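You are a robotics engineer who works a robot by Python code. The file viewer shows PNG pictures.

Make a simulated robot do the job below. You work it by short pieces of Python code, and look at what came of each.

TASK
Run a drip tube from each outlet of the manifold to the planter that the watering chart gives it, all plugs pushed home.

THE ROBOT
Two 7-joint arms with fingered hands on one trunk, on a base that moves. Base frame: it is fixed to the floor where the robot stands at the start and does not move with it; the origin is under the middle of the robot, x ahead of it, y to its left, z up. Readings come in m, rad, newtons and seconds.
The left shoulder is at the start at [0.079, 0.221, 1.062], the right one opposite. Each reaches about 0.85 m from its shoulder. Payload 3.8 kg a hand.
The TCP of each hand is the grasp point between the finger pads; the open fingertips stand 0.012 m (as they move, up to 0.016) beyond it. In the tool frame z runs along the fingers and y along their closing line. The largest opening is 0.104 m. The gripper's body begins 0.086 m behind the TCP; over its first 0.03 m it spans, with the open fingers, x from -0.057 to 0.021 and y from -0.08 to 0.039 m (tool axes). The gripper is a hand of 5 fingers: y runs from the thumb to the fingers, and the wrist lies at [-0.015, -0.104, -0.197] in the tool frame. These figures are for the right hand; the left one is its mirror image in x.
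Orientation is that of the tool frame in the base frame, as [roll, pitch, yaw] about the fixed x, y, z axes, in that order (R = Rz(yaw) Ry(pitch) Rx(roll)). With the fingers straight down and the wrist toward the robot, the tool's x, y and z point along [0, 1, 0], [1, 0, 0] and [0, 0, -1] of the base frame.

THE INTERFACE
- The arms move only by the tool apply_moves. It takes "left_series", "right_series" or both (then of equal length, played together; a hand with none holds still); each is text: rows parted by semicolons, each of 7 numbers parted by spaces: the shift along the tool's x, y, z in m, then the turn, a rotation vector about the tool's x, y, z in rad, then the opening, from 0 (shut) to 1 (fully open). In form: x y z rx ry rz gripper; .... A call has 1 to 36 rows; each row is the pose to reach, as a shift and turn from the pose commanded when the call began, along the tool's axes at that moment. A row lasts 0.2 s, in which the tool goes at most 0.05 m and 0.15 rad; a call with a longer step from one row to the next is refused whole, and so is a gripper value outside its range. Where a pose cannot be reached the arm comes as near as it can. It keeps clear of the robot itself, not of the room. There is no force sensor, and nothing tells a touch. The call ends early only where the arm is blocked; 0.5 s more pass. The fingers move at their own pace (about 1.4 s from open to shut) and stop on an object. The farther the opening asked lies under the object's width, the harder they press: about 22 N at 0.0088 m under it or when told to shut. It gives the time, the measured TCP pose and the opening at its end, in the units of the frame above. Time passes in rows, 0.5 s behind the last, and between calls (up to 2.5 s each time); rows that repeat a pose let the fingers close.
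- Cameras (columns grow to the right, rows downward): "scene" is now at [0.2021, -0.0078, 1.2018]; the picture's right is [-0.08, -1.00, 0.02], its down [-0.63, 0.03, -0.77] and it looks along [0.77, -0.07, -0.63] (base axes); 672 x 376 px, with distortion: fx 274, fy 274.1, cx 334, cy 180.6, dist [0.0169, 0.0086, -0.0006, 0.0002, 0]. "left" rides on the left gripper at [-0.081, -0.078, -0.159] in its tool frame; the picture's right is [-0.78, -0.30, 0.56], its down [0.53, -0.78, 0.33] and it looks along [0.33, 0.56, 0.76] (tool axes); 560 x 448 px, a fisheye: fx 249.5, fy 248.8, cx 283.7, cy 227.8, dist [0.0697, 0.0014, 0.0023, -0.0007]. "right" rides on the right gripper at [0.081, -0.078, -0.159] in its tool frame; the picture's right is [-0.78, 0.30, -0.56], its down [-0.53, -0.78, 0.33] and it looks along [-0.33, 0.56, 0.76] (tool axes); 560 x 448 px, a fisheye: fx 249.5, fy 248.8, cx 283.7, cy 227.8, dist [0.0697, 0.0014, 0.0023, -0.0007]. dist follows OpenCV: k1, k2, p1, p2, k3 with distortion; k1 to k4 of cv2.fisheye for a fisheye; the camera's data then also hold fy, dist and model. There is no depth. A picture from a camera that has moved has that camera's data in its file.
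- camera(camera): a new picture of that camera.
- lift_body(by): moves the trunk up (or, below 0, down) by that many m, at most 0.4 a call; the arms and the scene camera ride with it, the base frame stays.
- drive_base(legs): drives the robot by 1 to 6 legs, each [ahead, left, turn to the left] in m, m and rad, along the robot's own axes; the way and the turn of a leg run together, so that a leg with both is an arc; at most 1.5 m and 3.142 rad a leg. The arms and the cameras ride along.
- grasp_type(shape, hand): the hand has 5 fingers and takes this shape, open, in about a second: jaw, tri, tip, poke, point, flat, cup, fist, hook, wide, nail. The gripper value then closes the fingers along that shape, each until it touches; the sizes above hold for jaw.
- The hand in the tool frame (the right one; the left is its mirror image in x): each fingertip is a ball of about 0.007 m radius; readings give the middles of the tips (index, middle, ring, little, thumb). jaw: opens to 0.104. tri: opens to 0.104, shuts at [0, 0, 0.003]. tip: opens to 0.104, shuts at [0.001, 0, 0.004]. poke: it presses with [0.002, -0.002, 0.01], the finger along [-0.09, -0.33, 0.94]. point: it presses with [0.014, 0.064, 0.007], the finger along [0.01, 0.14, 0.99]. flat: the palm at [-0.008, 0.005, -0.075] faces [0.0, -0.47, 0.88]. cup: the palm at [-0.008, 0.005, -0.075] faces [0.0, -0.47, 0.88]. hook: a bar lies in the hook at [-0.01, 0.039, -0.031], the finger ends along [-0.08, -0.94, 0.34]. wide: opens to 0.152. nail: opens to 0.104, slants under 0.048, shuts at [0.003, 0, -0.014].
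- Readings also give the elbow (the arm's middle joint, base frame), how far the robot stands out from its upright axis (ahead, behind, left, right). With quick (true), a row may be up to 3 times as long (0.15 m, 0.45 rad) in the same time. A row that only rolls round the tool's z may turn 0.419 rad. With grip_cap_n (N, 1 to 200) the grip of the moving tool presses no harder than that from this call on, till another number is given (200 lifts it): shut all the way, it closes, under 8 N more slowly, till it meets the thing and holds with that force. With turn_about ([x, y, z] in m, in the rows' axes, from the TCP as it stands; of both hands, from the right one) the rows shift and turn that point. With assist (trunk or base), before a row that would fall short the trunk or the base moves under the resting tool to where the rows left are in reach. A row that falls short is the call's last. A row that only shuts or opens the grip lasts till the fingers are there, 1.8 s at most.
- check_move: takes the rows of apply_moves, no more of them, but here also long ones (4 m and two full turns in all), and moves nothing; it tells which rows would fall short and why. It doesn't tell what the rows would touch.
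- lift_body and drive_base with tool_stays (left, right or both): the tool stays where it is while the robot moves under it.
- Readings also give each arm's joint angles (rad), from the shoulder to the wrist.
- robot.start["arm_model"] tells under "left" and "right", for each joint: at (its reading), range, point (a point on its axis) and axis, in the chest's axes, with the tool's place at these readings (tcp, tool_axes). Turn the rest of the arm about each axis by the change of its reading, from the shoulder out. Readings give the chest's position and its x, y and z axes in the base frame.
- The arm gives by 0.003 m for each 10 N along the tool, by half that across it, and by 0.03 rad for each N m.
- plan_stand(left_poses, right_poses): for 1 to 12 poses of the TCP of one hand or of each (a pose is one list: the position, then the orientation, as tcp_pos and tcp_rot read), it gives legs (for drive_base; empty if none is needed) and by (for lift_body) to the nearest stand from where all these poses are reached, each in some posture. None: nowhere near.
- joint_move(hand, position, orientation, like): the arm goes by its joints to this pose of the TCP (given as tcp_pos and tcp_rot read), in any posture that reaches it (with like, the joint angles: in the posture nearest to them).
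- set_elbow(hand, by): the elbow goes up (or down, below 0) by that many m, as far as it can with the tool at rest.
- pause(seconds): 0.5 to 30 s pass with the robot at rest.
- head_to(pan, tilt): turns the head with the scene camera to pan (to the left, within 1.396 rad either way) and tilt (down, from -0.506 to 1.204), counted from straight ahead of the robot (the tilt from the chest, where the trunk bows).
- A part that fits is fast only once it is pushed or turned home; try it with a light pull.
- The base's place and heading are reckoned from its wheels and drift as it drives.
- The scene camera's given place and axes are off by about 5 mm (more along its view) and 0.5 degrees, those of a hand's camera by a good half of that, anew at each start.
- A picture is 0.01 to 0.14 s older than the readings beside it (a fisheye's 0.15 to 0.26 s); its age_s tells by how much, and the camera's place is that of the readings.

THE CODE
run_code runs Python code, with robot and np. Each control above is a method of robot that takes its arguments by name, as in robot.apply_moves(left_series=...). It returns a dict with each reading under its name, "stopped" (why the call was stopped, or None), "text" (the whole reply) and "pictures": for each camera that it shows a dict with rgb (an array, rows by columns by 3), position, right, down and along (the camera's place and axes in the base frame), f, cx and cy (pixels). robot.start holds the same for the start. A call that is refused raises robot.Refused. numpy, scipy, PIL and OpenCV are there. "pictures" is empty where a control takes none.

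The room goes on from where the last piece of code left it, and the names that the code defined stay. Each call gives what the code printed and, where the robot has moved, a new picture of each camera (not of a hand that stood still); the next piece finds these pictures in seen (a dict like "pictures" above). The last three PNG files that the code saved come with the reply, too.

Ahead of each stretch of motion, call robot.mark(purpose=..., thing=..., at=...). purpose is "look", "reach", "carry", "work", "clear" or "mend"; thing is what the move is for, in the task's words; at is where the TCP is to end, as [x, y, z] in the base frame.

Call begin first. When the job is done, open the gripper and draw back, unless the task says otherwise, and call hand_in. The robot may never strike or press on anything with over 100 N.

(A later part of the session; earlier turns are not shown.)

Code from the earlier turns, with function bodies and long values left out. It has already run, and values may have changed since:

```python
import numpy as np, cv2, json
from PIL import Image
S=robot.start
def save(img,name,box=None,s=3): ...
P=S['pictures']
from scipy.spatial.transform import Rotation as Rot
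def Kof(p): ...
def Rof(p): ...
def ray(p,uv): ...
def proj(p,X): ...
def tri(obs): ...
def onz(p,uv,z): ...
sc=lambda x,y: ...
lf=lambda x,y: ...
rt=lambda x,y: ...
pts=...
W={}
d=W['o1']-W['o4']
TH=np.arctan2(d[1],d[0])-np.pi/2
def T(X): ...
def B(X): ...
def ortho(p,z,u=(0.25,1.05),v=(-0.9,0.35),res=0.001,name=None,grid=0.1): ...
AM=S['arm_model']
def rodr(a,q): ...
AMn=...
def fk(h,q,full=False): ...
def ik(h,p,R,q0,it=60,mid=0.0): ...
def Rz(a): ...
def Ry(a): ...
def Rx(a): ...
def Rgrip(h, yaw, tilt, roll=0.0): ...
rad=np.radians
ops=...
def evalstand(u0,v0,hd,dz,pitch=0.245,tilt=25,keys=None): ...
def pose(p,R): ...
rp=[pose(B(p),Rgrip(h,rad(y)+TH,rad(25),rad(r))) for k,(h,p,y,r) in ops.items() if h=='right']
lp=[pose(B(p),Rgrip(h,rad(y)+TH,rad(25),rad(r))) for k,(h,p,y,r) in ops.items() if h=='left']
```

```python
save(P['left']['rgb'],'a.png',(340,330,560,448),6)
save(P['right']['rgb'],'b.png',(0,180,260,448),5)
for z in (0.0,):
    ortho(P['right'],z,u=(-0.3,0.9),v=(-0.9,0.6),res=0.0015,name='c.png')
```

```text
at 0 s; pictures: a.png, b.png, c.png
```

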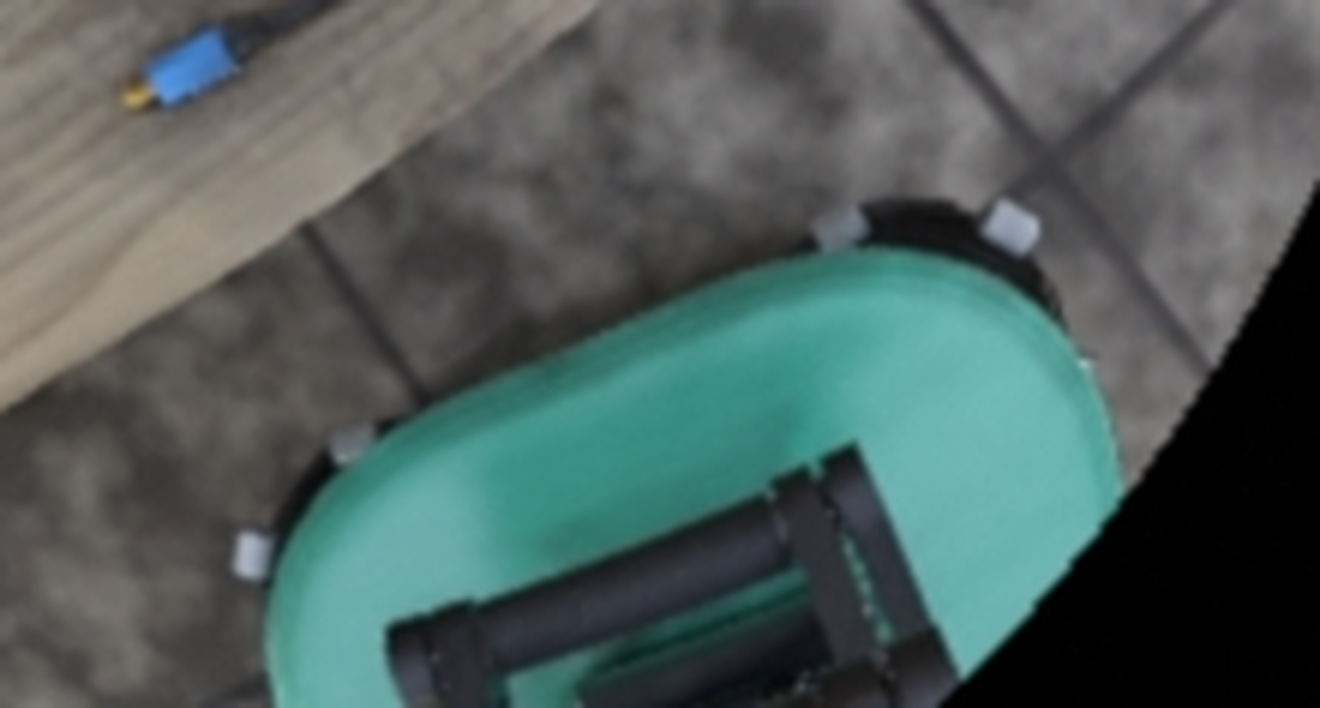

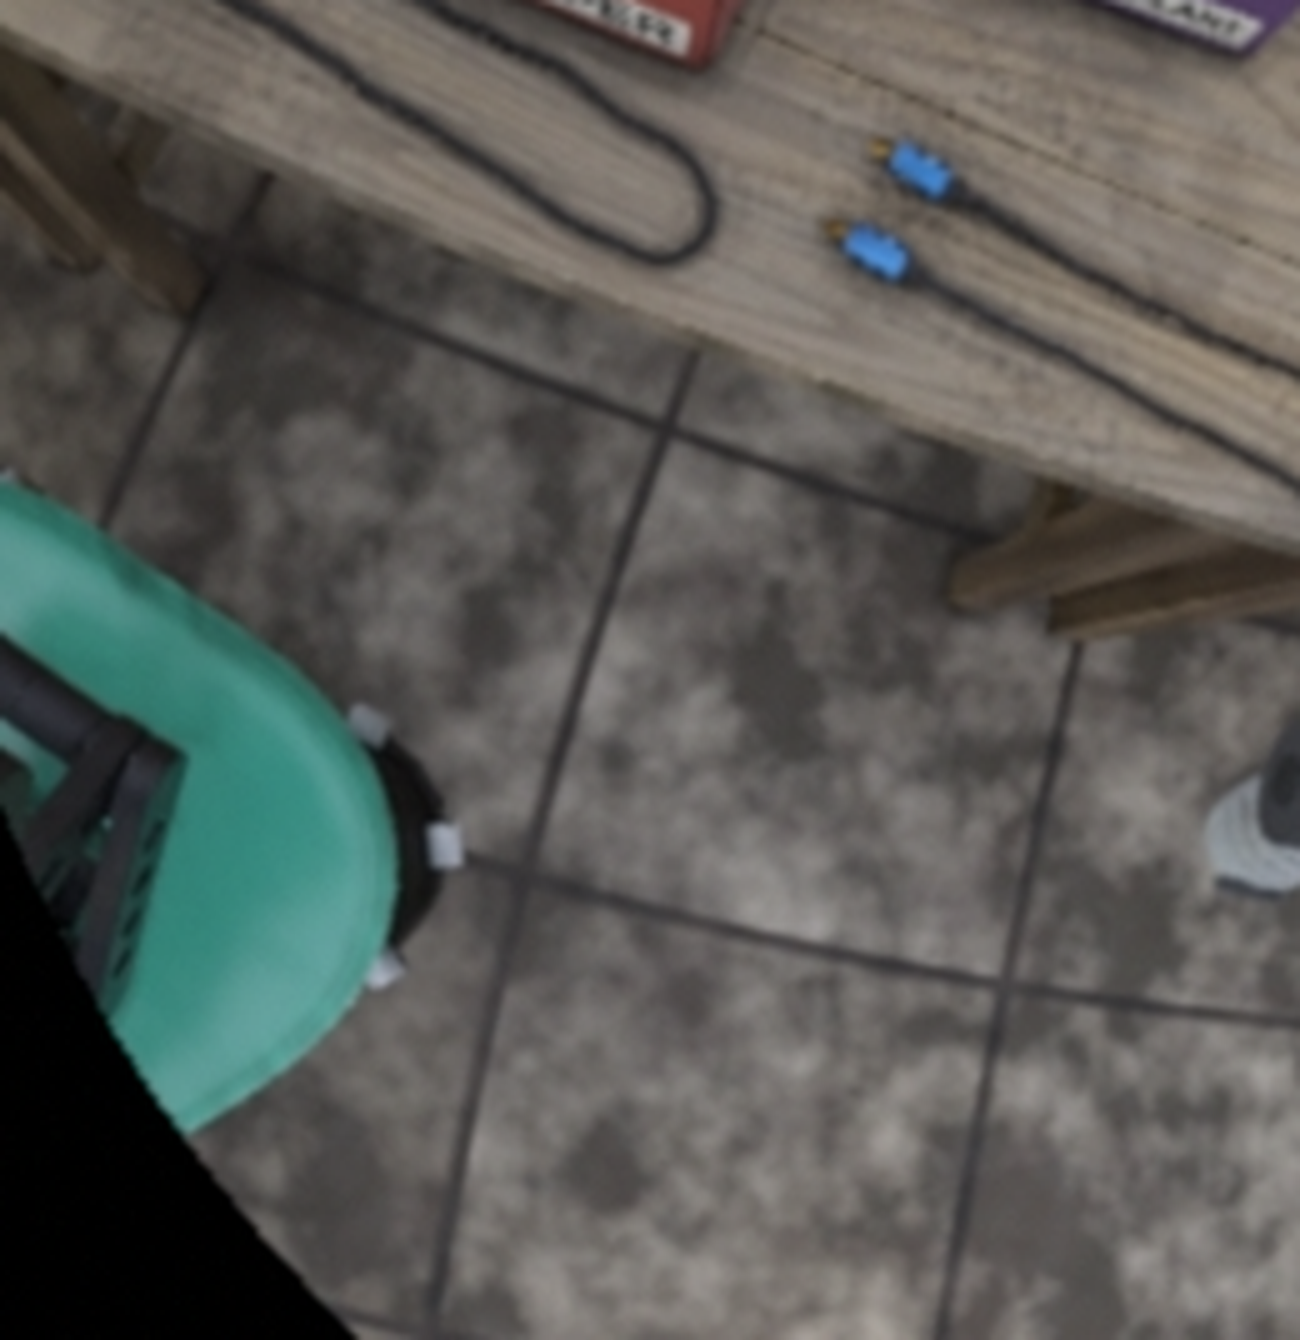

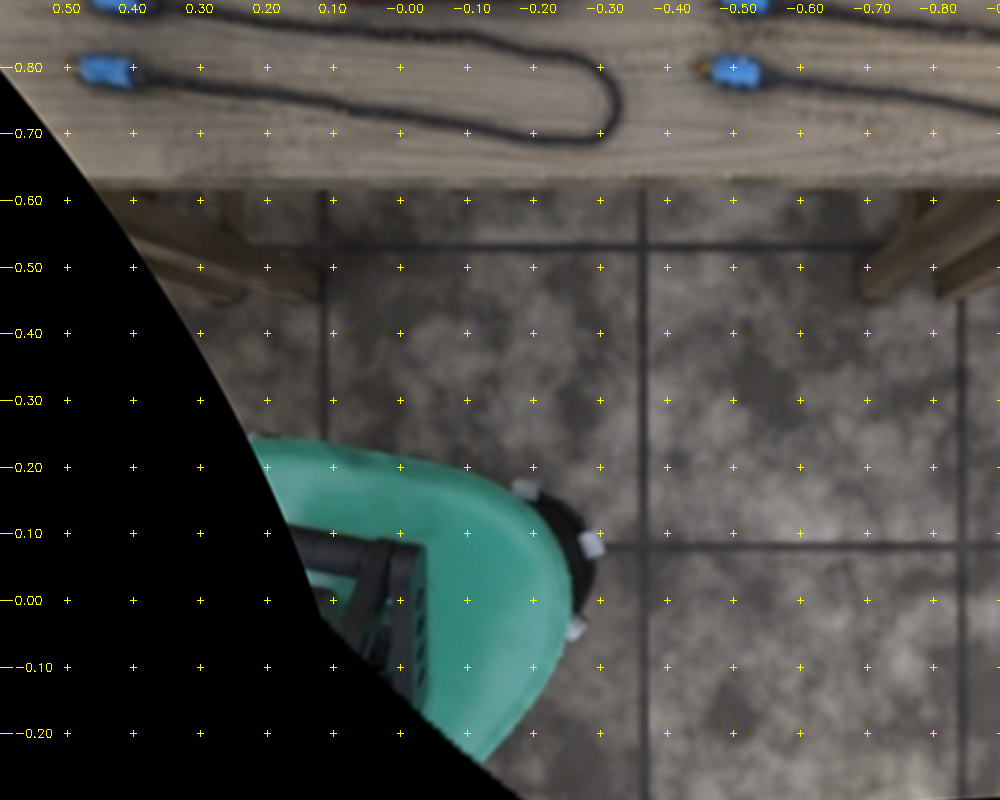

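```python
LOG=[]
def show(r,keys=None):
    for k,v in r.items():
        if k in('pictures','text','arm_model'): continue
        if keys is None or any(s in k for s in keys): print(k,v)
cur=dict(S)
def upd(r):
    for k,v in r.items():
        if k not in('pictures','text'): cur[k]=v
    if r.get('stopped'): print('STOPPED',r['stopped'])
    return r
robot.mark(purpose='reach',thing='drip tube',at=[0.42,-0.445,1.285])
r=upd(robot.lift_body(by=0.12)); show(r)
```

```text
stopped None
t 2.2
left_tcp_pos [0.5375, -0.0455, 1.2594]
left_tcp_rot [-3.138, 0.001, 1.571]
left_finger_gap 0.1037
left_shape jaw
left_fingertips [[-0.0061, 0.0589, 0.0025], [0.0117, 0.0591, 0.0043], [0.028, 0.0595, 0.0001], [0.0433, 0.057, -0.0193], [-0.0001, -0.0585, 0.0015]]
left_joint angles [1.709, -0.052, -0.757, 1.26, 0.648, -2.005, 0.831]
left_elbow [0.3235, 0.1854, 1.2311]
right_tcp_pos [0.4188, -0.4448, 1.2839]
right_tcp_rot [-3.137, 0.0, 1.571]
right_finger_gap 0.1039
right_shape jaw
right_fingertips [[0.0063, 0.058, 0.0023], [-0.0113, 0.0584, 0.0044], [-0.0284, 0.0586, -0.0001], [-0.0435, 0.0572, -0.0192], [-0.0004, -0.0588, 0.0014]]
right_joint angles [1.401, 1.201, -0.269, 1.662, 1.295, -2.011, 0.201]
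right_elbow [0.1522, -0.4915, 1.1935]
trunk travel left (down, up) [-0.27, 0.186]
robot x, y, heading [-0.0031, 0.0019, -0.001]
stands out [0.613, 0.316, 0.29, 0.558]
chest position [-0.0025, 0.0, 1.2012]
chest axes [[0.9958, 0.0, -0.0916], [0.0, 1.0, 0.0002], [0.0916, -0.0002, 0.9958]]
head pan, tilt [-0.08, 0.442]
at 2 s; pictures: scene, right, left
```

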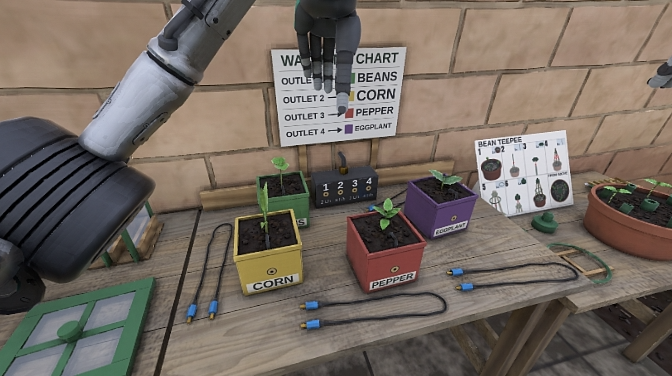

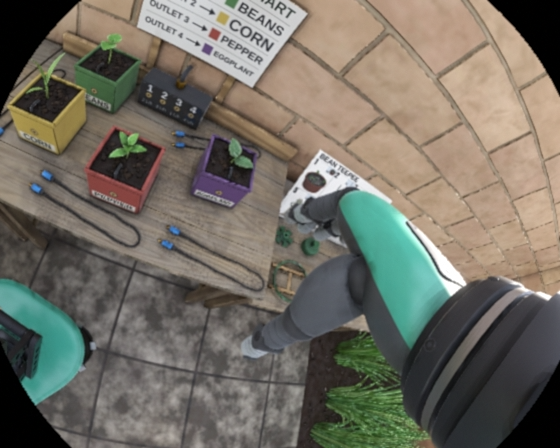

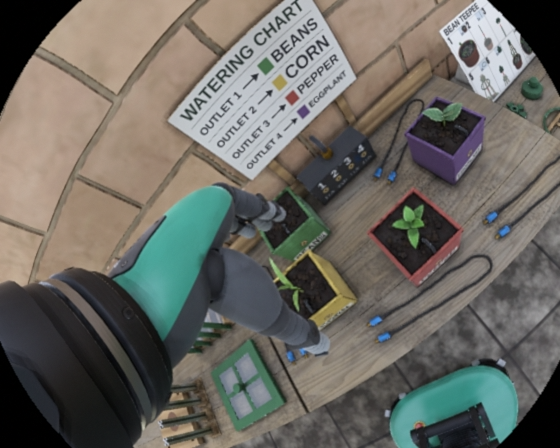

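```python
VIEWS=[('start',c,P[c]) for c in P]+[('lift',c,seen[c]) for c in seen]
def arcleg(xy,hd):
    x,y,h=cur['robot x, y, heading'];d=Rz(-h)[:2,:2]@(np.array(xy[:2])-[x,y]);f=hd-h
    if abs(f)<1e-3: return [float(d[0]),float(d[1]),float(f)]
    M=np.array([[np.sin(f),-(1-np.cos(f))],[1-np.cos(f),np.sin(f)]])/f
    a=np.linalg.solve(M,d);return [float(a[0]),float(a[1]),float(f)]
leg=arcleg(B([0.17,-0.10,0]),TH+rad(10));print(leg)
robot.mark(purpose='reach',thing='drip tube',at=[0.74,-0.33,1.284])
r=upd(robot.drive_base(legs=[leg]))
robot.mark(purpose='look',thing='manifold and planters')
r=upd(robot.head_to(pan=-0.42,tilt=0.92)); show(r)
```

```text
[0.1747556535807489, -0.10119131875088129, 0.3704338925784486]
stopped None
t 6.0
left_tcp_pos [0.6994, 0.0846, 1.2604]
left_tcp_rot [-3.137, 0.001, 1.939]
left_finger_gap 0.1037
left_shape jaw
left_fingertips [[-0.0061, 0.0589, 0.0025], [0.0117, 0.0591, 0.0043], [0.028, 0.0595, 0.0001], [0.0433, 0.057, -0.0193], [-0.0001, -0.0585, 0.0015]]
left_joint angles [1.71, -0.052, -0.756, 1.26, 0.648, -2.007, 0.831]
left_elbow [0.4223, 0.2208, 1.2323]
right_tcp_pos [0.7314, -0.3309, 1.2839]
right_tcp_rot [-3.141, -0.001, 1.94]
right_finger_gap 0.1039
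right_shape jaw
right_fingertips [[0.0063, 0.058, 0.0023], [-0.0113, 0.0584, 0.0044], [-0.0284, 0.0586, -0.0001], [-0.0435, 0.0572, -0.0192], [-0.0004, -0.0588, 0.0014]]
right_joint angles [1.405, 1.201, -0.269, 1.66, 1.295, -2.012, 0.201]
right_elbow [0.5025, -0.4687, 1.1939]
trunk travel left (down, up) [-0.272, 0.185]
robot x, y, heading [0.1822, -0.0689, 0.367]
stands out [0.612, 0.356, 0.332, 0.558]
chest position [0.1805, -0.0665, 1.2001]
chest axes [[0.9291, 0.3585, -0.0908], [-0.36, 0.933, 0.0001], [0.0848, 0.0326, 0.9959]]
head pan, tilt [-0.419, 0.92]
at 6 s; pictures: scene, right, left
```

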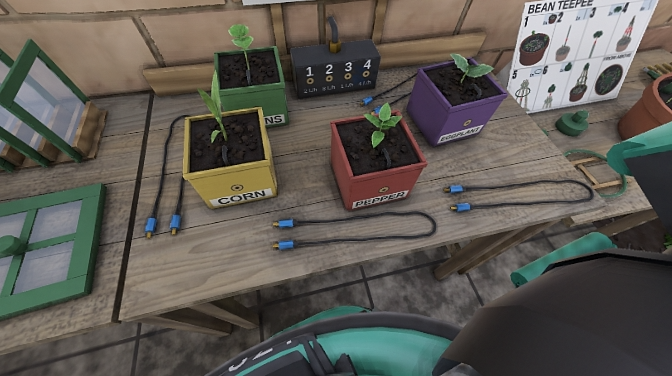

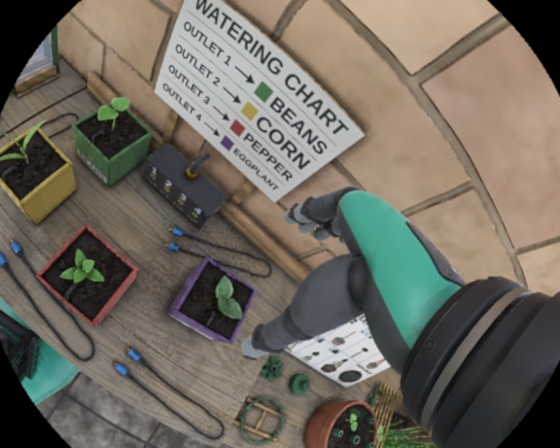

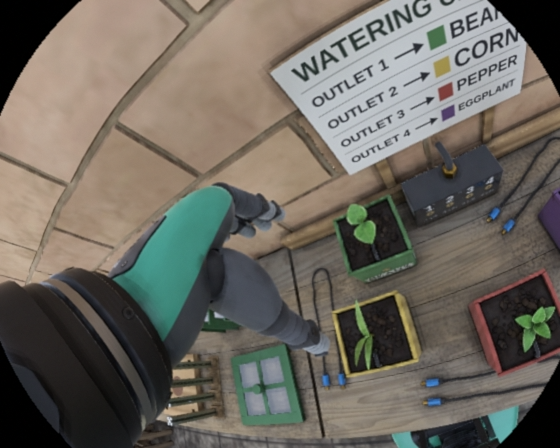

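```python
V2=dict(seen); VIEWS+=[('stand',c,seen[c]) for c in seen]
ortho(V2['left'],0.925,u=(0.45,1.0),v=(-0.45,0.2),res=0.0005,name='a.png',grid=0.05)
save(V2['scene']['rgb'],'b.png',(130,0,520,270),4)
ortho(V2['right'],0.808,u=(0.4,1.0),v=(-0.8,0.0),res=0.0006,name='c.png',grid=0.05)
for c in V2: print(c,T(V2[c]['position']))
```

```text
scene [ 0.2782 -0.1133  1.3143]
right [ 0.5626 -0.3997  1.4439]
left [ 0.6396 -0.1462  1.4198]
at 6 s; pictures: a.png, b.png, c.png
```

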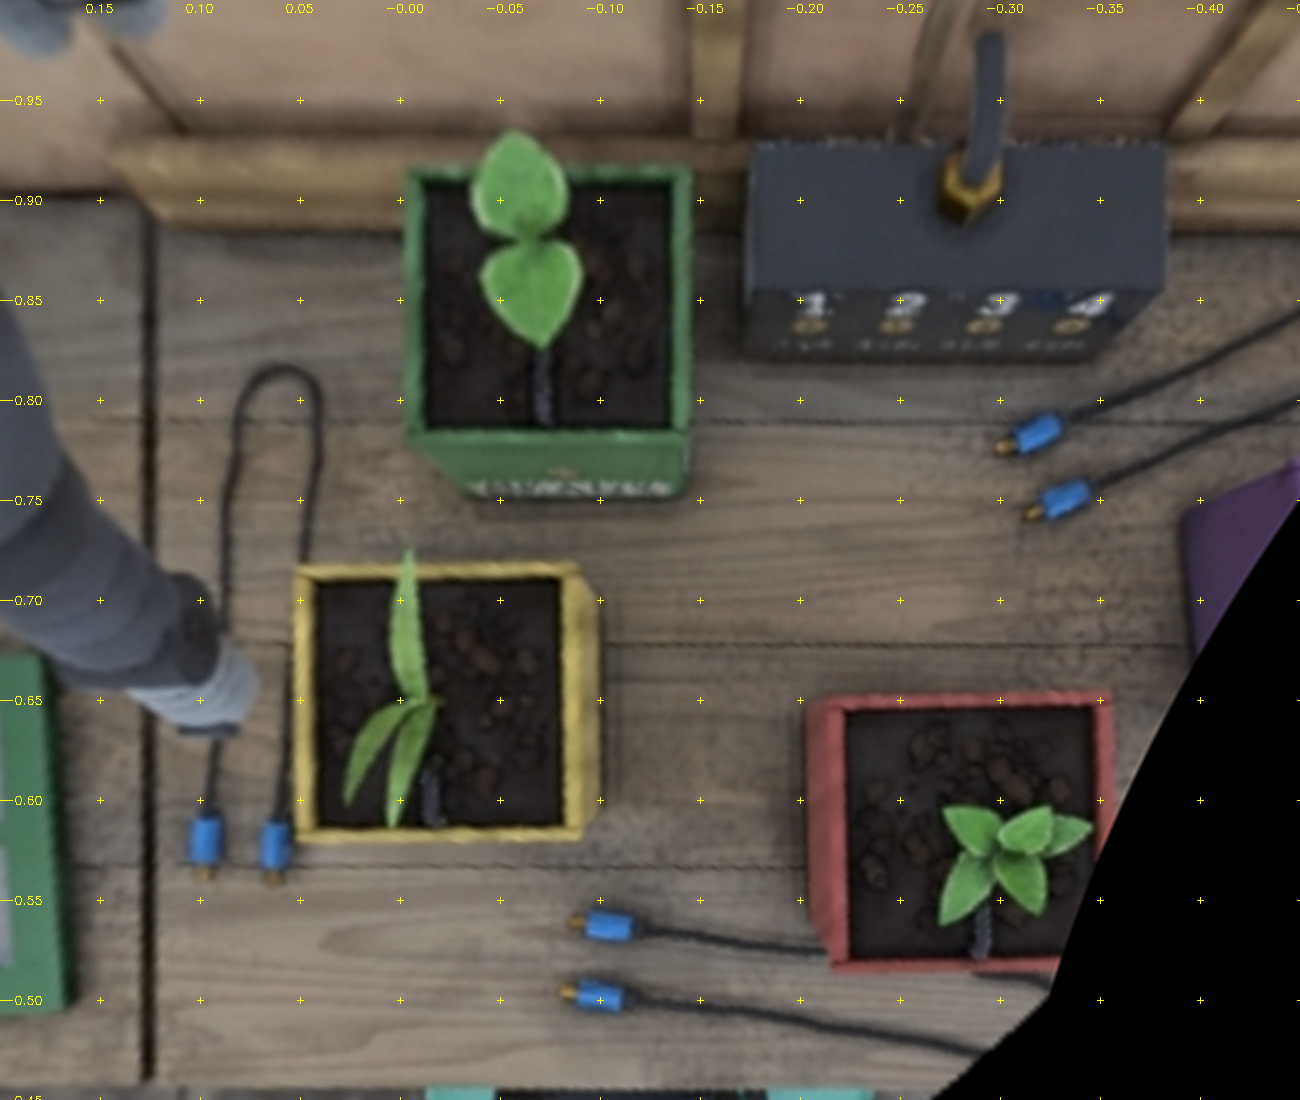

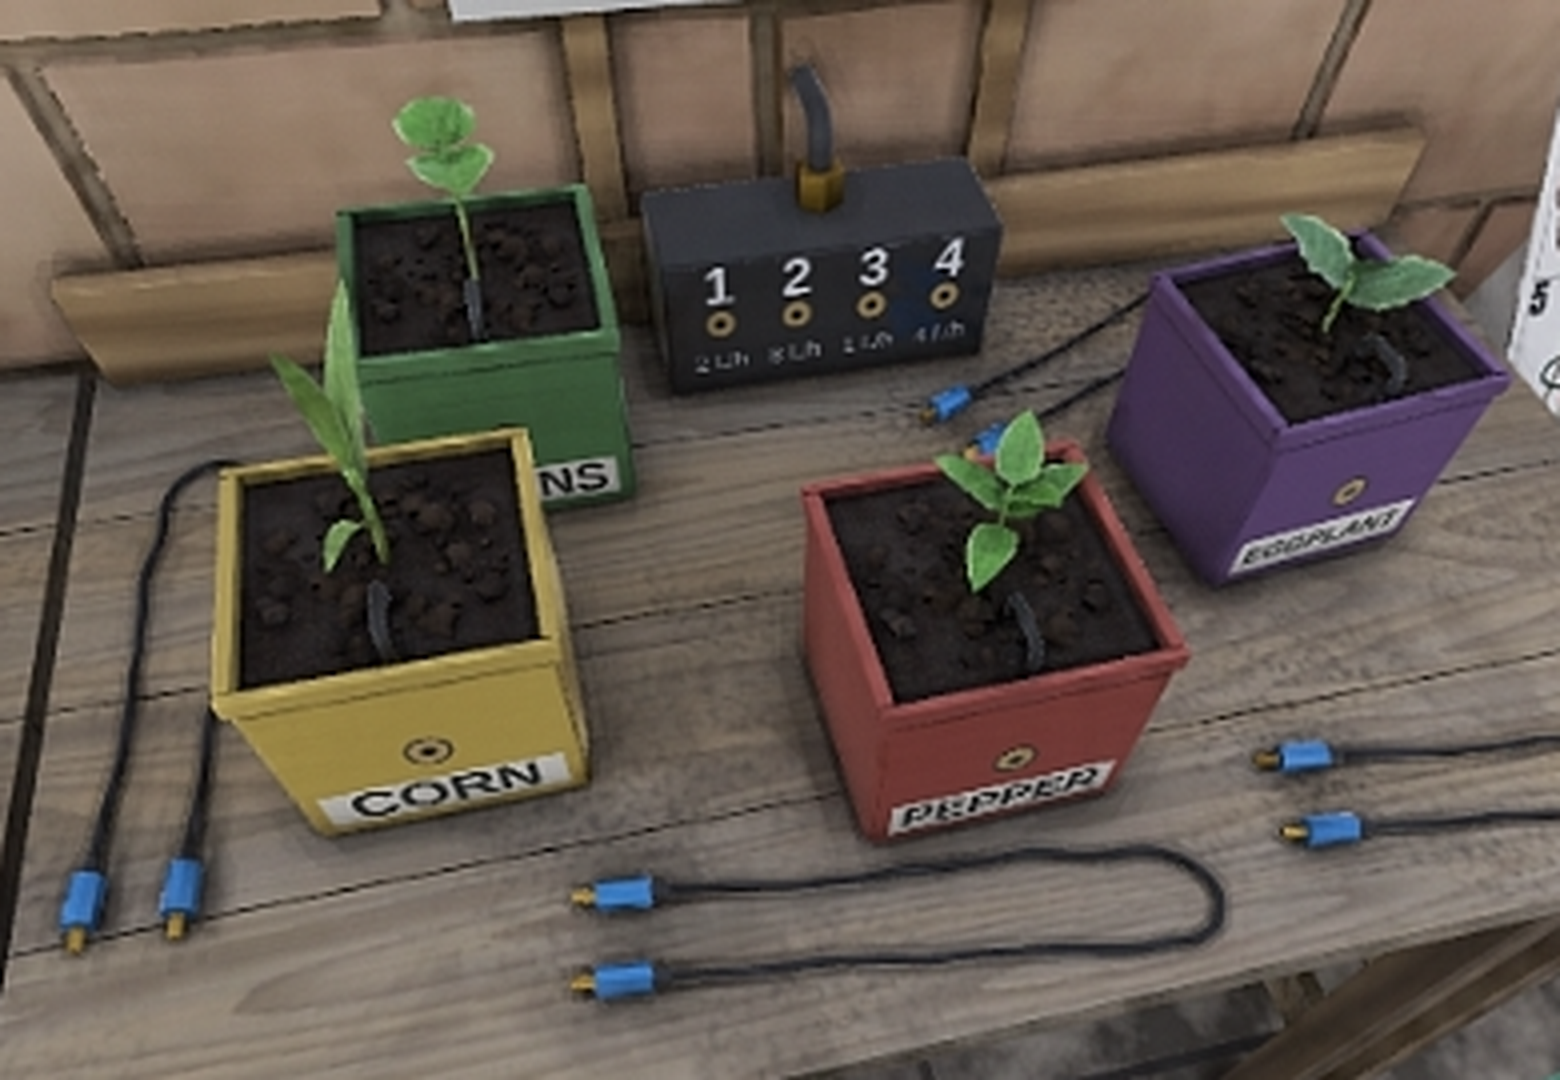

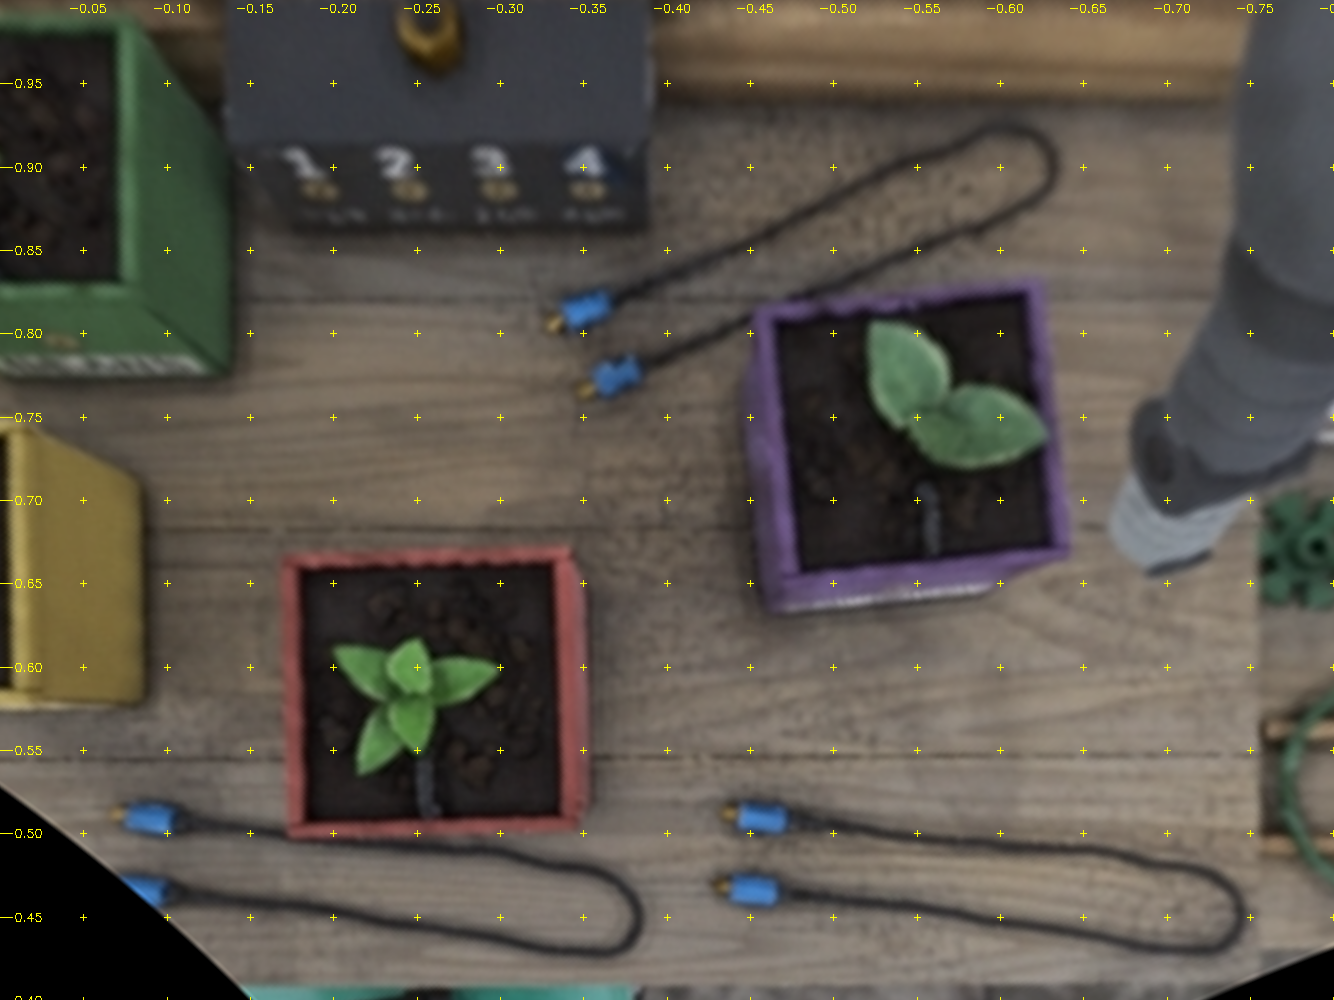

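```python
from scipy.spatial.transform import Slerp
from scipy.ndimage import gaussian_filter1d
RT=Rz(TH)
def tcp(h):  # table frame
    return T(cur[h+'_tcp_pos']), RT.T@Rot.from_euler('xyz',cur[h+'_tcp_rot']).as_matrix()
GRIP={'left':1.0,'right':1.0}
def path(h,wps,vmax=0.04,wmax=0.12,n=None,smooth=0.03,start=None):
    p0,R0=start if start is not None else tcp(h)
    ps=[p0];Rs=[R0];gs=[GRIP[h]]
    for w in wps:
        ps.append(np.array(w[0],float) if w[0] is not None else ps[-1]);Rs.append(w[1] if len(w)>1 and w[1] is not None else Rs[-1]);gs.append(w[2] if len(w)>2 and w[2] is not None else gs[-1])
    ps=np.array(ps);Rr=Rot.from_matrix(np.array(Rs))
    c=[max(np.linalg.norm(ps[i+1]-ps[i])/vmax,(Rr[i].inv()*Rr[i+1]).magnitude()/wmax,1e-3) for i in range(len(ps)-1)]
    s=np.r_[0,np.cumsum(c)];N=400;sd=np.linspace(0,s[-1],N)
    pd=np.array([np.interp(sd,s,ps[:,k]) for k in range(3)]).T
    q=Slerp(s,Rr)(sd).as_quat()
    for i in range(1,N):
        if q[i]@q[i-1]<0:q[i]*=-1
    if len(ps)>2 and smooth:
        sg=min(N/8,N*(smooth/0.04)/s[-1])
        def sm(a):
            e=np.r_[2*a[0]-a[:0:-1],a,2*a[-1]-a[-2::-1]];return gaussian_filter1d(e,sg,axis=0)[N-1:2*N-1]
        pd=sm(pd);q=sm(q)
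    if n is None: n=int(np.ceil(s[-1]))+(2 if s[-1]>2 else 1)
    t=np.arange(1,n+1)/n;a=min(0.5,1.9/n)
    f=np.where(t<a,t*t/(2*a),np.where(t>1-a,(1-a)-(1-t)**2/(2*a),t-a/2))/(1-a)
    out=[]
    for x in f:
        i=x*(N-1);pp=np.array([np.interp(i,np.arange(N),pd[:,k]) for k in range(3)]);qq=np.array([np.interp(i,np.arange(N),q[:,k]) for k in range(4)])
        out.append((pp,Rot.from_quat(qq).as_matrix(),float(np.interp(x*s[-1],s,gs))))
    return out
def rows(h,pl,start=None):
    p0,R0=start if start is not None else tcp(h)
    return '; '.join(' '.join('%.5f'%v for v in np.r_[R0.T@(p-p0),Rot.from_matrix(R0.T@R).as_rotvec(),g]) for p,R,g in pl)
def st(h):
    p,R=tcp(h);return p,R
def rep(h,pl=None):
    p,R=tcp(h);s='%s t=%.1f p=%s gap=%.4f q=%s'%(h,cur['t'],p,cur[h+'_finger_gap'],cur[h+'_joint angles'])
    if pl: s+=' err=%s rerr=%s'%((p-pl[-1][0])*1000,Rot.from_matrix(R@pl[-1][1].T).as_rotvec())
    print(s)
def run(left=None,right=None,**kw):
    a={}
    if left: a['left_series']=rows('left',left)
    if right: a['right_series']=rows('right',right)
    r=upd(robot.apply_moves(**a,**kw))
    for h,pl in(('left',left),('right',right)):
        if pl: GRIP[h]=pl[-1][2];rep(h,pl)
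    return r
def chk(left=None,right=None):
    a={}
    if left: a['left_series']=rows('left',left)
    if right: a['right_series']=rows('right',right)
    print(robot.check_move(**a)['text'])
def mark(purpose,thing,at=None):
    if at is None: robot.mark(purpose=purpose,thing=thing)
    else: robot.mark(purpose=purpose,thing=thing,at=[float(x) for x in B(at)])
G=lambda h,y,t,r=0: Rgrip(h,rad(y),rad(t),rad(r))
pr=path('right',[([0.58,-0.2,1.08],G('right',88,20)),([0.52,-0.09,0.93],G('right',82,28))],n=17)
pl=path('left',[([0.62,0.12,1.15],G('left',-135,12)),([0.55,0.15,1.0],G('left',-180,25))],n=17)
chk(left=pl,right=pr)
chk(right=path('right',[([0.515,-0.094,0.812],G('right',82,28))],n=1))
chk(right=path('right',[([0.472,-0.088,0.812],G('right',82,28))],n=1))
chk(right=path('right',[([0.85,-0.214,0.862],G('right',0,28))],n=1))
```

```text
right hand would fall short: row 11, 12, 13, 14, 15, 16, 17 (row 11: joint 4 at its end (1 is at the shoulder); short by 0.034 m and 0.035 rad; the last pose is in reach with the trunk moved by 0.05 m; with assist the robot looks for a place from which the rows are in reach)
left fingertips at the last pose, as now bent (base frame): [[0.515, 0.196, 1.0], [0.53, 0.198, 0.992], [0.547, 0.2, 0.989], [0.568, 0.207, 1.0], [0.498, 0.312, 0.999]]
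right fingertips at the last pose, as now bent (base frame): [[0.586, 0.022, 0.931], [0.588, 0.008, 0.922], [0.589, -0.009, 0.918], [0.588, -0.031, 0.927], [0.47, 0.01, 0.929]]
right hand would fall short: row 1 (row 1: joint 4 at its end (1 is at the shoulder); short by 0.319 m and 0.297 rad; another posture of the arm reaches the last pose; with assist the robot looks for a place from which the rows are in reach)
right fingertips at the last pose, as now bent (base frame): [[0.582, 0.017, 0.813], [0.584, 0.003, 0.804], [0.585, -0.014, 0.8], [0.584, -0.036, 0.809], [0.465, 0.005, 0.811]]
right hand would fall short: row 1 (row 1: joint 4 at its end (1 is at the shoulder); short by 0.362 m and 0.332 rad; another posture of the arm reaches the last pose; with assist the robot looks for a place from which the rows are in reach)
right fingertips at the last pose, as now bent (base frame): [[0.539, 0.015, 0.813], [0.54, 0.001, 0.804], [0.541, -0.016, 0.8], [0.541, -0.038, 0.809], [0.422, 0.003, 0.811]]
every row is in reach
right fingertips at the last pose, as now bent (base frame): [[0.894, -0.101, 0.863], [0.88, -0.105, 0.854], [0.863, -0.108, 0.849], [0.841, -0.11, 0.859], [0.866, 0.013, 0.861]]
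at 6 s; pictures: scene
```

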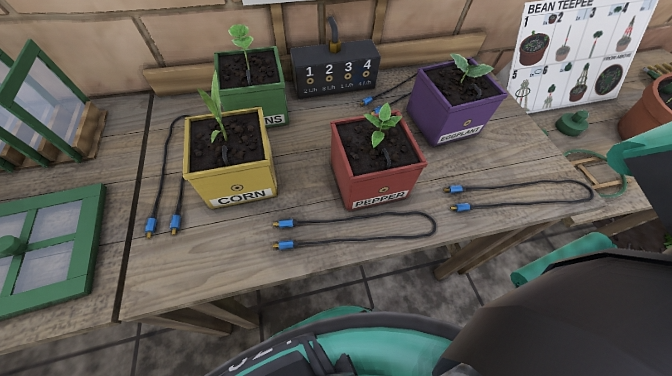

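```python
pr=path('right',[([0.67,-0.17,1.10],G('right',88,14)),([0.575,-0.10,0.975],G('right',83,24)),([0.517,-0.085,0.89],G('right',82,28))],n=18)
pl=path('left',[([0.62,0.12,1.15],G('left',-135,12)),([0.55,0.15,1.0],G('left',-180,25))],n=18)
chk(left=pl,right=pr)
def chkseq(h,wps,**k): chk(**{h:path(h,wps,**k)})
base=[([0.67,-0.17,1.10],G('right',88,14)),([0.575,-0.10,0.975],G('right',83,24)),([0.517,-0.085,0.89],G('right',82,28))]
chkseq('right',base+[([0.515,-0.094,0.812],),([0.472,-0.088,0.812],)],n=25)
chkseq('right',base+[([0.515,-0.094,0.812],),([0.53,-0.10,0.88],),([0.6,-0.14,0.93],G('right',45,28)),([0.75,-0.2,0.89],G('right',0,28)),([0.85,-0.214,0.862],G('right',0,28))],n=36)
```

```text
right hand would fall short: row 16, 17, 18 (row 16: joint 4 at its end (1 is at the shoulder); short by 0.026 m and 0.017 rad; another posture of the arm reaches the last pose; with assist the robot looks for a place from which the rows are in reach)
left fingertips at the last pose, as now bent (base frame): [[0.515, 0.196, 1.0], [0.53, 0.198, 0.992], [0.547, 0.2, 0.989], [0.568, 0.207, 1.0], [0.498, 0.312, 0.999]]
right fingertips at the last pose, as now bent (base frame): [[0.582, 0.027, 0.891], [0.584, 0.012, 0.882], [0.585, -0.005, 0.878], [0.584, -0.027, 0.887], [0.466, 0.015, 0.889]]
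every row is in reach
right fingertips at the last pose, as now bent (base frame): [[0.539, 0.015, 0.813], [0.54, 0.001, 0.804], [0.541, -0.016, 0.8], [0.541, -0.038, 0.809], [0.422, 0.003, 0.811]]
right hand would fall short: row 16 (row 16: joint 4 at its end (1 is at the shoulder); short by 0.037 m and 0.035 rad; another posture of the arm reaches the last pose; with assist the robot looks for a place from which the rows are in reach)
right fingertips at the last pose, as now bent (base frame): [[0.894, -0.101, 0.863], [0.88, -0.105, 0.854], [0.863, -0.108, 0.849], [0.841, -0.11, 0.859], [0.866, 0.013, 0.861]]
at 6 s; pictures: scene
```

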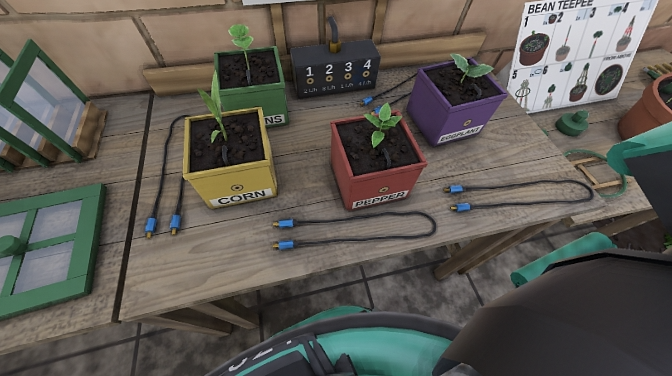

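```python
def chest():
    return T(cur['chest position']),RT.T@Rot.from_matrix(np.array(cur['chest axes']).T).as_matrix()
def follow(h,pl,q=None,mid=0.0,verbose=True):
    pc,Rc=chest();q=np.array(cur[h+'_joint angles'] if q is None else q);out=[]
    for i,(p,R,g) in enumerate(pl):
        q,e=ik(h,Rc.T@(p-pc),Rc.T@R,q,30,mid);pp,RR,pts,axs=fk(h,q,True);out.append(q)
        if verbose: print(i+1,np.round(p,3),np.round(q,2),'e%.3f'%e,'sw%.3f'%np.linalg.norm(pts[5]-pts[1]),'el',np.round(Rc@pts[3]+pc,2),'wr',np.round(Rc@pts[5]+pc,2))
    return out
for q4 in(0.035,2.2,2.4,2.513):
    q=AMn['right']['at'].copy();q[3]=q4;pts=fk('right',q,True)[2];print(q4,np.linalg.norm(pts[5]-pts[1]))
pc,Rc=chest();print(pc,Rc@fk('right',cur['right_joint angles'])[0]+pc,tcp('right')[0],Rc@AMn['right']['pt'][1]+pc)
_=follow('right',pr);print();_=follow('right',pr,mid=0.2)
```

```text
0.035 0.6208998241215247
2.2 0.3355764673274179
2.4 0.28189994967130827
2.513 0.2503844526731953
[ 0.1642 -0.1002  1.2001] [ 0.6543 -0.465   1.2848] [ 0.6535 -0.4663  1.2839] [ 0.2412 -0.3111  1.1967]
1 [ 0.654 -0.458  1.279] [ 1.37  1.21 -0.25  1.69  1.31 -1.99  0.23] e0.000 sw0.456 el [ 0.4  -0.56  1.19] wr [ 0.55 -0.49  1.48]
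2 [ 0.655 -0.432  1.262] [ 1.29  1.21 -0.24  1.78  1.33 -1.95  0.34] e0.000 sw0.438 el [ 0.4  -0.56  1.18] wr [ 0.55 -0.47  1.46]
3 [ 0.657 -0.399  1.242] [ 1.21  1.2  -0.23  1.87  1.34 -1.91  0.46] e0.000 sw0.416 el [ 0.4  -0.56  1.17] wr [ 0.56 -0.44  1.44]
4 [ 0.659 -0.366  1.222] [ 1.16  1.18 -0.24  1.95  1.32 -1.87  0.58] e0.000 sw0.397 el [ 0.4  -0.55  1.16] wr [ 0.56 -0.41  1.42]
5 [ 0.661 -0.333  1.201] [ 1.12  1.14 -0.27  2.02  1.28 -1.84  0.7 ] e0.000 sw0.380 el [ 0.41 -0.55  1.15] wr [ 0.56 -0.38  1.39]
6 [ 0.663 -0.3    1.181] [ 1.1   1.09 -0.32  2.08  1.23 -1.82  0.8 ] e0.000 sw0.366 el [ 0.42 -0.54  1.14] wr [ 0.56 -0.35  1.37]
7 [ 0.665 -0.267  1.16 ] [ 1.09  1.03 -0.38  2.12  1.16 -1.8   0.91] e0.000 sw0.355 el [ 0.43 -0.53  1.13] wr [ 0.56 -0.32  1.35]
8 [ 0.666 -0.234  1.14 ] [ 1.08  0.96 -0.45  2.15  1.08 -1.78  1.  ] e0.000 sw0.348 el [ 0.44 -0.51  1.12] wr [ 0.56 -0.29  1.33]
9 [ 0.667 -0.202  1.119] [ 1.07  0.89 -0.52  2.17  1.   -1.77  1.09] e0.000 sw0.343 el [ 0.45 -0.5   1.11] wr [ 0.56 -0.26  1.31]
10 [ 0.662 -0.174  1.096] [ 1.03  0.85 -0.58  2.2   0.92 -1.75  1.18] e0.000 sw0.335 el [ 0.46 -0.48  1.1 ] wr [ 0.56 -0.23  1.28]
11 [ 0.647 -0.154  1.07 ] [ 0.96  0.84 -0.62  2.27  0.84 -1.72  1.28] e0.000 sw0.317 el [ 0.45 -0.48  1.08] wr [ 0.54 -0.22  1.25]
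12 [ 0.626 -0.138  1.042] [ 0.87  0.84 -0.66  2.35  0.75 -1.68  1.38] e0.000 sw0.295 el [ 0.44 -0.48  1.07] wr [ 0.52 -0.21  1.22]
13 [ 0.604 -0.122  1.014] [ 0.79  0.84 -0.72  2.42  0.64 -1.64  1.48] e0.000 sw0.276 el [ 0.43 -0.49  1.05] wr [ 0.49 -0.2   1.19]
14 [ 0.583 -0.107  0.985] [ 0.7   0.83 -0.79  2.47  0.51 -1.6   1.57] e0.000 sw0.262 el [ 0.41 -0.49  1.04] wr [ 0.47 -0.19  1.16]
15 [ 0.561 -0.097  0.955] [ 0.61  0.84 -0.87  2.51  0.36 -1.55  1.64] e0.000 sw0.253 el [ 0.4  -0.49  1.02] wr [ 0.45 -0.18  1.13]
16 [ 0.54  -0.091  0.923] [ 0.52  0.85 -0.96  2.51  0.2  -1.49  1.71] e0.004 sw0.250 el [ 0.38 -0.49  1.01] wr [ 0.42 -0.18  1.09]
17 [ 0.523 -0.086  0.898] [ 0.45  0.86 -1.03  2.51  0.07 -1.43  1.76] e0.002 sw0.250 el [ 0.36 -0.5   1.  ] wr [ 0.41 -0.18  1.07]
18 [ 0.517 -0.085  0.89 ] [ 0.42  0.86 -1.05  2.51  0.03 -1.41  1.78] e0.000 sw0.251 el [ 0.36 -0.5   1.  ] wr [ 0.4  -0.18  1.06]

1 [ 0.654 -0.458  1.279] [ 1.72  1.39 -0.75  1.69  1.5  -1.82  0.26] e0.000 sw0.456 el [ 0.36 -0.58  1.22] wr [ 0.55 -0.49  1.48]
2 [ 0.655 -0.432  1.262] [ 1.81  1.42 -0.92  1.78  1.54 -1.74  0.37] e0.000 sw0.438 el [ 0.35 -0.58  1.22] wr [ 0.55 -0.47  1.46]
3 [ 0.657 -0.399  1.242] [ 1.84  1.43 -1.01  1.87  1.55 -1.67  0.49] e0.000 sw0.416 el [ 0.35 -0.58  1.22] wr [ 0.56 -0.44  1.44]
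4 [ 0.659 -0.366  1.222] [ 1.83  1.42 -1.07  1.95  1.54 -1.61  0.62] e0.000 sw0.397 el [ 0.35 -0.58  1.22] wr [ 0.56 -0.41  1.42]
5 [ 0.661 -0.333  1.201] [ 1.82  1.4  -1.12  2.02  1.51 -1.55  0.75] e0.000 sw0.380 el [ 0.36 -0.58  1.22] wr [ 0.56 -0.38  1.39]
6 [ 0.663 -0.3    1.181] [ 1.81  1.36 -1.17  2.08  1.46 -1.51  0.88] e0.000 sw0.366 el [ 0.37 -0.57  1.22] wr [ 0.56 -0.35  1.37]
7 [ 0.665 -0.267  1.16 ] [ 1.79  1.31 -1.21  2.12  1.4  -1.47  1.  ] e0.000 sw0.355 el [ 0.39 -0.56  1.22] wr [ 0.56 -0.32  1.35]
8 [ 0.666 -0.234  1.14 ] [ 1.77  1.25 -1.26  2.15  1.33 -1.44  1.13] e0.000 sw0.348 el [ 0.4  -0.55  1.22] wr [ 0.56 -0.29  1.33]
9 [ 0.667 -0.202  1.119] [ 1.75  1.17 -1.31  2.17  1.26 -1.41  1.26] e0.000 sw0.343 el [ 0.42 -0.54  1.22] wr [ 0.56 -0.26  1.31]
10 [ 0.662 -0.174  1.096] [ 1.72  1.12 -1.35  2.2   1.18 -1.39  1.39] e0.000 sw0.335 el [ 0.43 -0.53  1.21] wr [ 0.56 -0.23  1.28]
11 [ 0.647 -0.154  1.07 ] [ 1.66  1.1  -1.37  2.27  1.09 -1.37  1.52] e0.000 sw0.317 el [ 0.44 -0.53  1.2 ] wr [ 0.54 -0.22  1.25]
12 [ 0.626 -0.138  1.042] [ 1.57  1.09 -1.38  2.35  0.97 -1.36  1.65] e0.000 sw0.295 el [ 0.44 -0.53  1.19] wr [ 0.52 -0.21  1.22]
13 [ 0.604 -0.122  1.014] [ 1.45  1.07 -1.38  2.42  0.83 -1.37  1.78] e0.000 sw0.276 el [ 0.44 -0.52  1.17] wr [ 0.49 -0.2   1.19]
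14 [ 0.583 -0.107  0.985] [ 1.31  1.03 -1.37  2.47  0.67 -1.4   1.88] e0.000 sw0.262 el [ 0.45 -0.51  1.14] wr [ 0.47 -0.19  1.16]
15 [ 0.561 -0.097  0.955] [ 1.12  0.99 -1.34  2.51  0.49 -1.42  1.93] e0.000 sw0.252 el [ 0.44 -0.51  1.11] wr [ 0.45 -0.18  1.13]
16 [ 0.54  -0.091  0.923] [ 0.89  0.96 -1.29  2.51  0.29 -1.43  1.94] e0.004 sw0.250 el [ 0.42 -0.51  1.07] wr [ 0.43 -0.18  1.09]
17 [ 0.523 -0.086  0.898] [ 0.66  0.92 -1.22  2.51  0.12 -1.42  1.9 ] e0.002 sw0.250 el [ 0.39 -0.5   1.03] wr [ 0.41 -0.18  1.07]
18 [ 0.517 -0.085  0.89 ] [ 0.5   0.88 -1.12  2.51  0.05 -1.41  1.83] e0.000 sw0.251 el [ 0.37 -0.5   1.01] wr [ 0.4  -0.18  1.06]
at 6 s; pictures: none, as the robot has not moved
```

```python
mark('reach','drip tube',[0.517,-0.085,0.89])
r=upd(robot.lift_body(by=0.04))
r=upd(robot.grasp_type(shape='tip',hand='right')); show(r)
pr=path('right',[([0.67,-0.17,1.10],G('right',88,14),0.6),([0.585,-0.10,0.975],G('right',83,24),0.4),([0.522,-0.085,0.885],G('right',82,28),0.3)],n=18)
pl=path('left',[([0.62,0.12,1.15],G('left',-135,12)),([0.55,0.15,1.0],G('left',-180,25))],n=18)
chk(left=pl,right=pr)
_=follow('right',pr)
```

```text
stopped None
t 8.1
left_tcp_pos [0.7, 0.0848, 1.3008]
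left_tcp_rot [-3.139, 0.001, 1.939]
left_finger_gap 0.1037
left_shape jaw
left_fingertips [[-0.0061, 0.0589, 0.0025], [0.0117, 0.0591, 0.0043], [0.028, 0.0595, 0.0001], [0.0433, 0.057, -0.0193], [-0.0001, -0.0585, 0.0015]]
left_joint angles [1.649, -0.105, -0.684, 1.215, 0.539, -2.009, 0.763]
left_elbow [0.418, 0.2059, 1.2664]
right_tcp_pos [0.7324, -0.3311, 1.3247]
right_tcp_rot [-3.141, -0.001, 1.94]
right_finger_gap 0.1034
right_shape tip
right_fingertips [[-0.0012, 0.0583, 0.0025], [-0.0095, -0.0026, -0.0462], [-0.025, -0.0071, -0.0526], [-0.0373, -0.0086, -0.0571], [-0.0004, -0.0588, 0.0014]]
right_joint angles [1.391, 1.171, -0.286, 1.634, 1.262, -2.011, 0.187]
right_elbow [0.5, -0.4647, 1.2371]
trunk travel left (down, up) [-0.312, 0.145]
robot x, y, heading [0.1822, -0.0688, 0.367]
stands out [0.612, 0.356, 0.332, 0.555]
chest position [0.1711, -0.0706, 1.239]
chest axes [[0.9314, 0.3594, -0.0577], [-0.36, 0.933, 0.0001], [0.0539, 0.0207, 0.9983]]
head pan, tilt [-0.421, 0.922]
every row is in reach
left fingertips at the last pose, as now bent (base frame): [[0.514, 0.196, 1.0], [0.529, 0.198, 0.992], [0.546, 0.2, 0.988], [0.567, 0.207, 0.999], [0.497, 0.312, 0.999]]
right fingertips at the last pose, as now bent (base frame): [[0.586, 0.022, 0.882], [0.526, -0.012, 0.921], [0.524, -0.029, 0.92], [0.523, -0.042, 0.918], [0.47, 0.016, 0.883]]
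1 [ 0.655 -0.458  1.318] [ 1.36  1.18 -0.28  1.66  1.27 -1.99  0.22] e0.000 sw0.463 el [ 0.4  -0.55  1.23] wr [ 0.55 -0.49  1.52]
2 [ 0.656 -0.433  1.299] [ 1.26  1.18 -0.25  1.75  1.3  -1.95  0.32] e0.000 sw0.443 el [ 0.39 -0.56  1.22] wr [ 0.56 -0.47  1.5 ]
3 [ 0.658 -0.401  1.275] [ 1.16  1.18 -0.23  1.86  1.31 -1.89  0.45] e0.000 sw0.420 el [ 0.39 -0.56  1.21] wr [ 0.56 -0.44  1.47]
4 [ 0.66  -0.369  1.25 ] [ 1.08  1.17 -0.24  1.94  1.29 -1.84  0.56] e0.000 sw0.400 el [ 0.39 -0.55  1.2 ] wr [ 0.56 -0.41  1.45]
5 [ 0.661 -0.336  1.226] [ 1.03  1.14 -0.26  2.02  1.25 -1.8   0.67] e0.000 sw0.382 el [ 0.4  -0.55  1.19] wr [ 0.56 -0.38  1.42]
6 [ 0.663 -0.304  1.202] [ 0.99  1.09 -0.31  2.08  1.19 -1.76  0.78] e0.000 sw0.367 el [ 0.4  -0.54  1.18] wr [ 0.56 -0.35  1.39]
7 [ 0.665 -0.272  1.177] [ 0.97  1.04 -0.37  2.12  1.12 -1.74  0.88] e0.000 sw0.355 el [ 0.41 -0.53  1.16] wr [ 0.56 -0.32  1.37]
8 [ 0.666 -0.24   1.153] [ 0.95  0.98 -0.44  2.15  1.03 -1.72  0.97] e0.000 sw0.348 el [ 0.42 -0.52  1.15] wr [ 0.56 -0.29  1.34]
9 [ 0.668 -0.208  1.129] [ 0.93  0.91 -0.52  2.17  0.94 -1.7   1.06] e0.000 sw0.344 el [ 0.43 -0.5   1.13] wr [ 0.56 -0.26  1.32]
10 [ 0.665 -0.179  1.103] [ 0.9   0.85 -0.58  2.18  0.84 -1.67  1.14] e0.000 sw0.340 el [ 0.43 -0.49  1.12] wr [ 0.56 -0.24  1.29]
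11 [ 0.652 -0.157  1.075] [ 0.83  0.83 -0.63  2.23  0.76 -1.63  1.24] e0.000 sw0.327 el [ 0.43 -0.49  1.1 ] wr [ 0.54 -0.22  1.26]
12 [ 0.632 -0.139  1.045] [ 0.74  0.83 -0.68  2.3   0.66 -1.58  1.34] e0.000 sw0.310 el [ 0.42 -0.49  1.09] wr [ 0.52 -0.21  1.23]
13 [ 0.612 -0.122  1.014] [ 0.65  0.82 -0.73  2.35  0.53 -1.54  1.43] e0.000 sw0.296 el [ 0.4  -0.49  1.07] wr [ 0.5  -0.2   1.19]
14 [ 0.591 -0.107  0.984] [ 0.56  0.81 -0.8   2.38  0.4  -1.49  1.52] e0.000 sw0.287 el [ 0.39 -0.49  1.06] wr [ 0.48 -0.19  1.16]
15 [ 0.569 -0.097  0.952] [ 0.47  0.81 -0.87  2.4   0.26 -1.42  1.6 ] e0.000 sw0.282 el [ 0.37 -0.49  1.05] wr [ 0.45 -0.18  1.12]
16 [ 0.546 -0.091  0.919] [ 0.37  0.82 -0.94  2.4   0.11 -1.35  1.67] e0.000 sw0.282 el [ 0.35 -0.49  1.04] wr [ 0.43 -0.18  1.09]
17 [ 0.528 -0.086  0.894] [ 0.3   0.82 -0.99  2.39 -0.01 -1.3   1.73] e0.000 sw0.286 el [ 0.33 -0.49  1.03] wr [ 0.41 -0.18  1.06]
18 [ 0.522 -0.085  0.885] [ 0.28  0.81 -1.01  2.38 -0.05 -1.28  1.75] e0.000 sw0.288 el [ 0.33 -0.49  1.03] wr [ 0.4  -0.18  1.05]
at 8 s; pictures: scene, right, left
```

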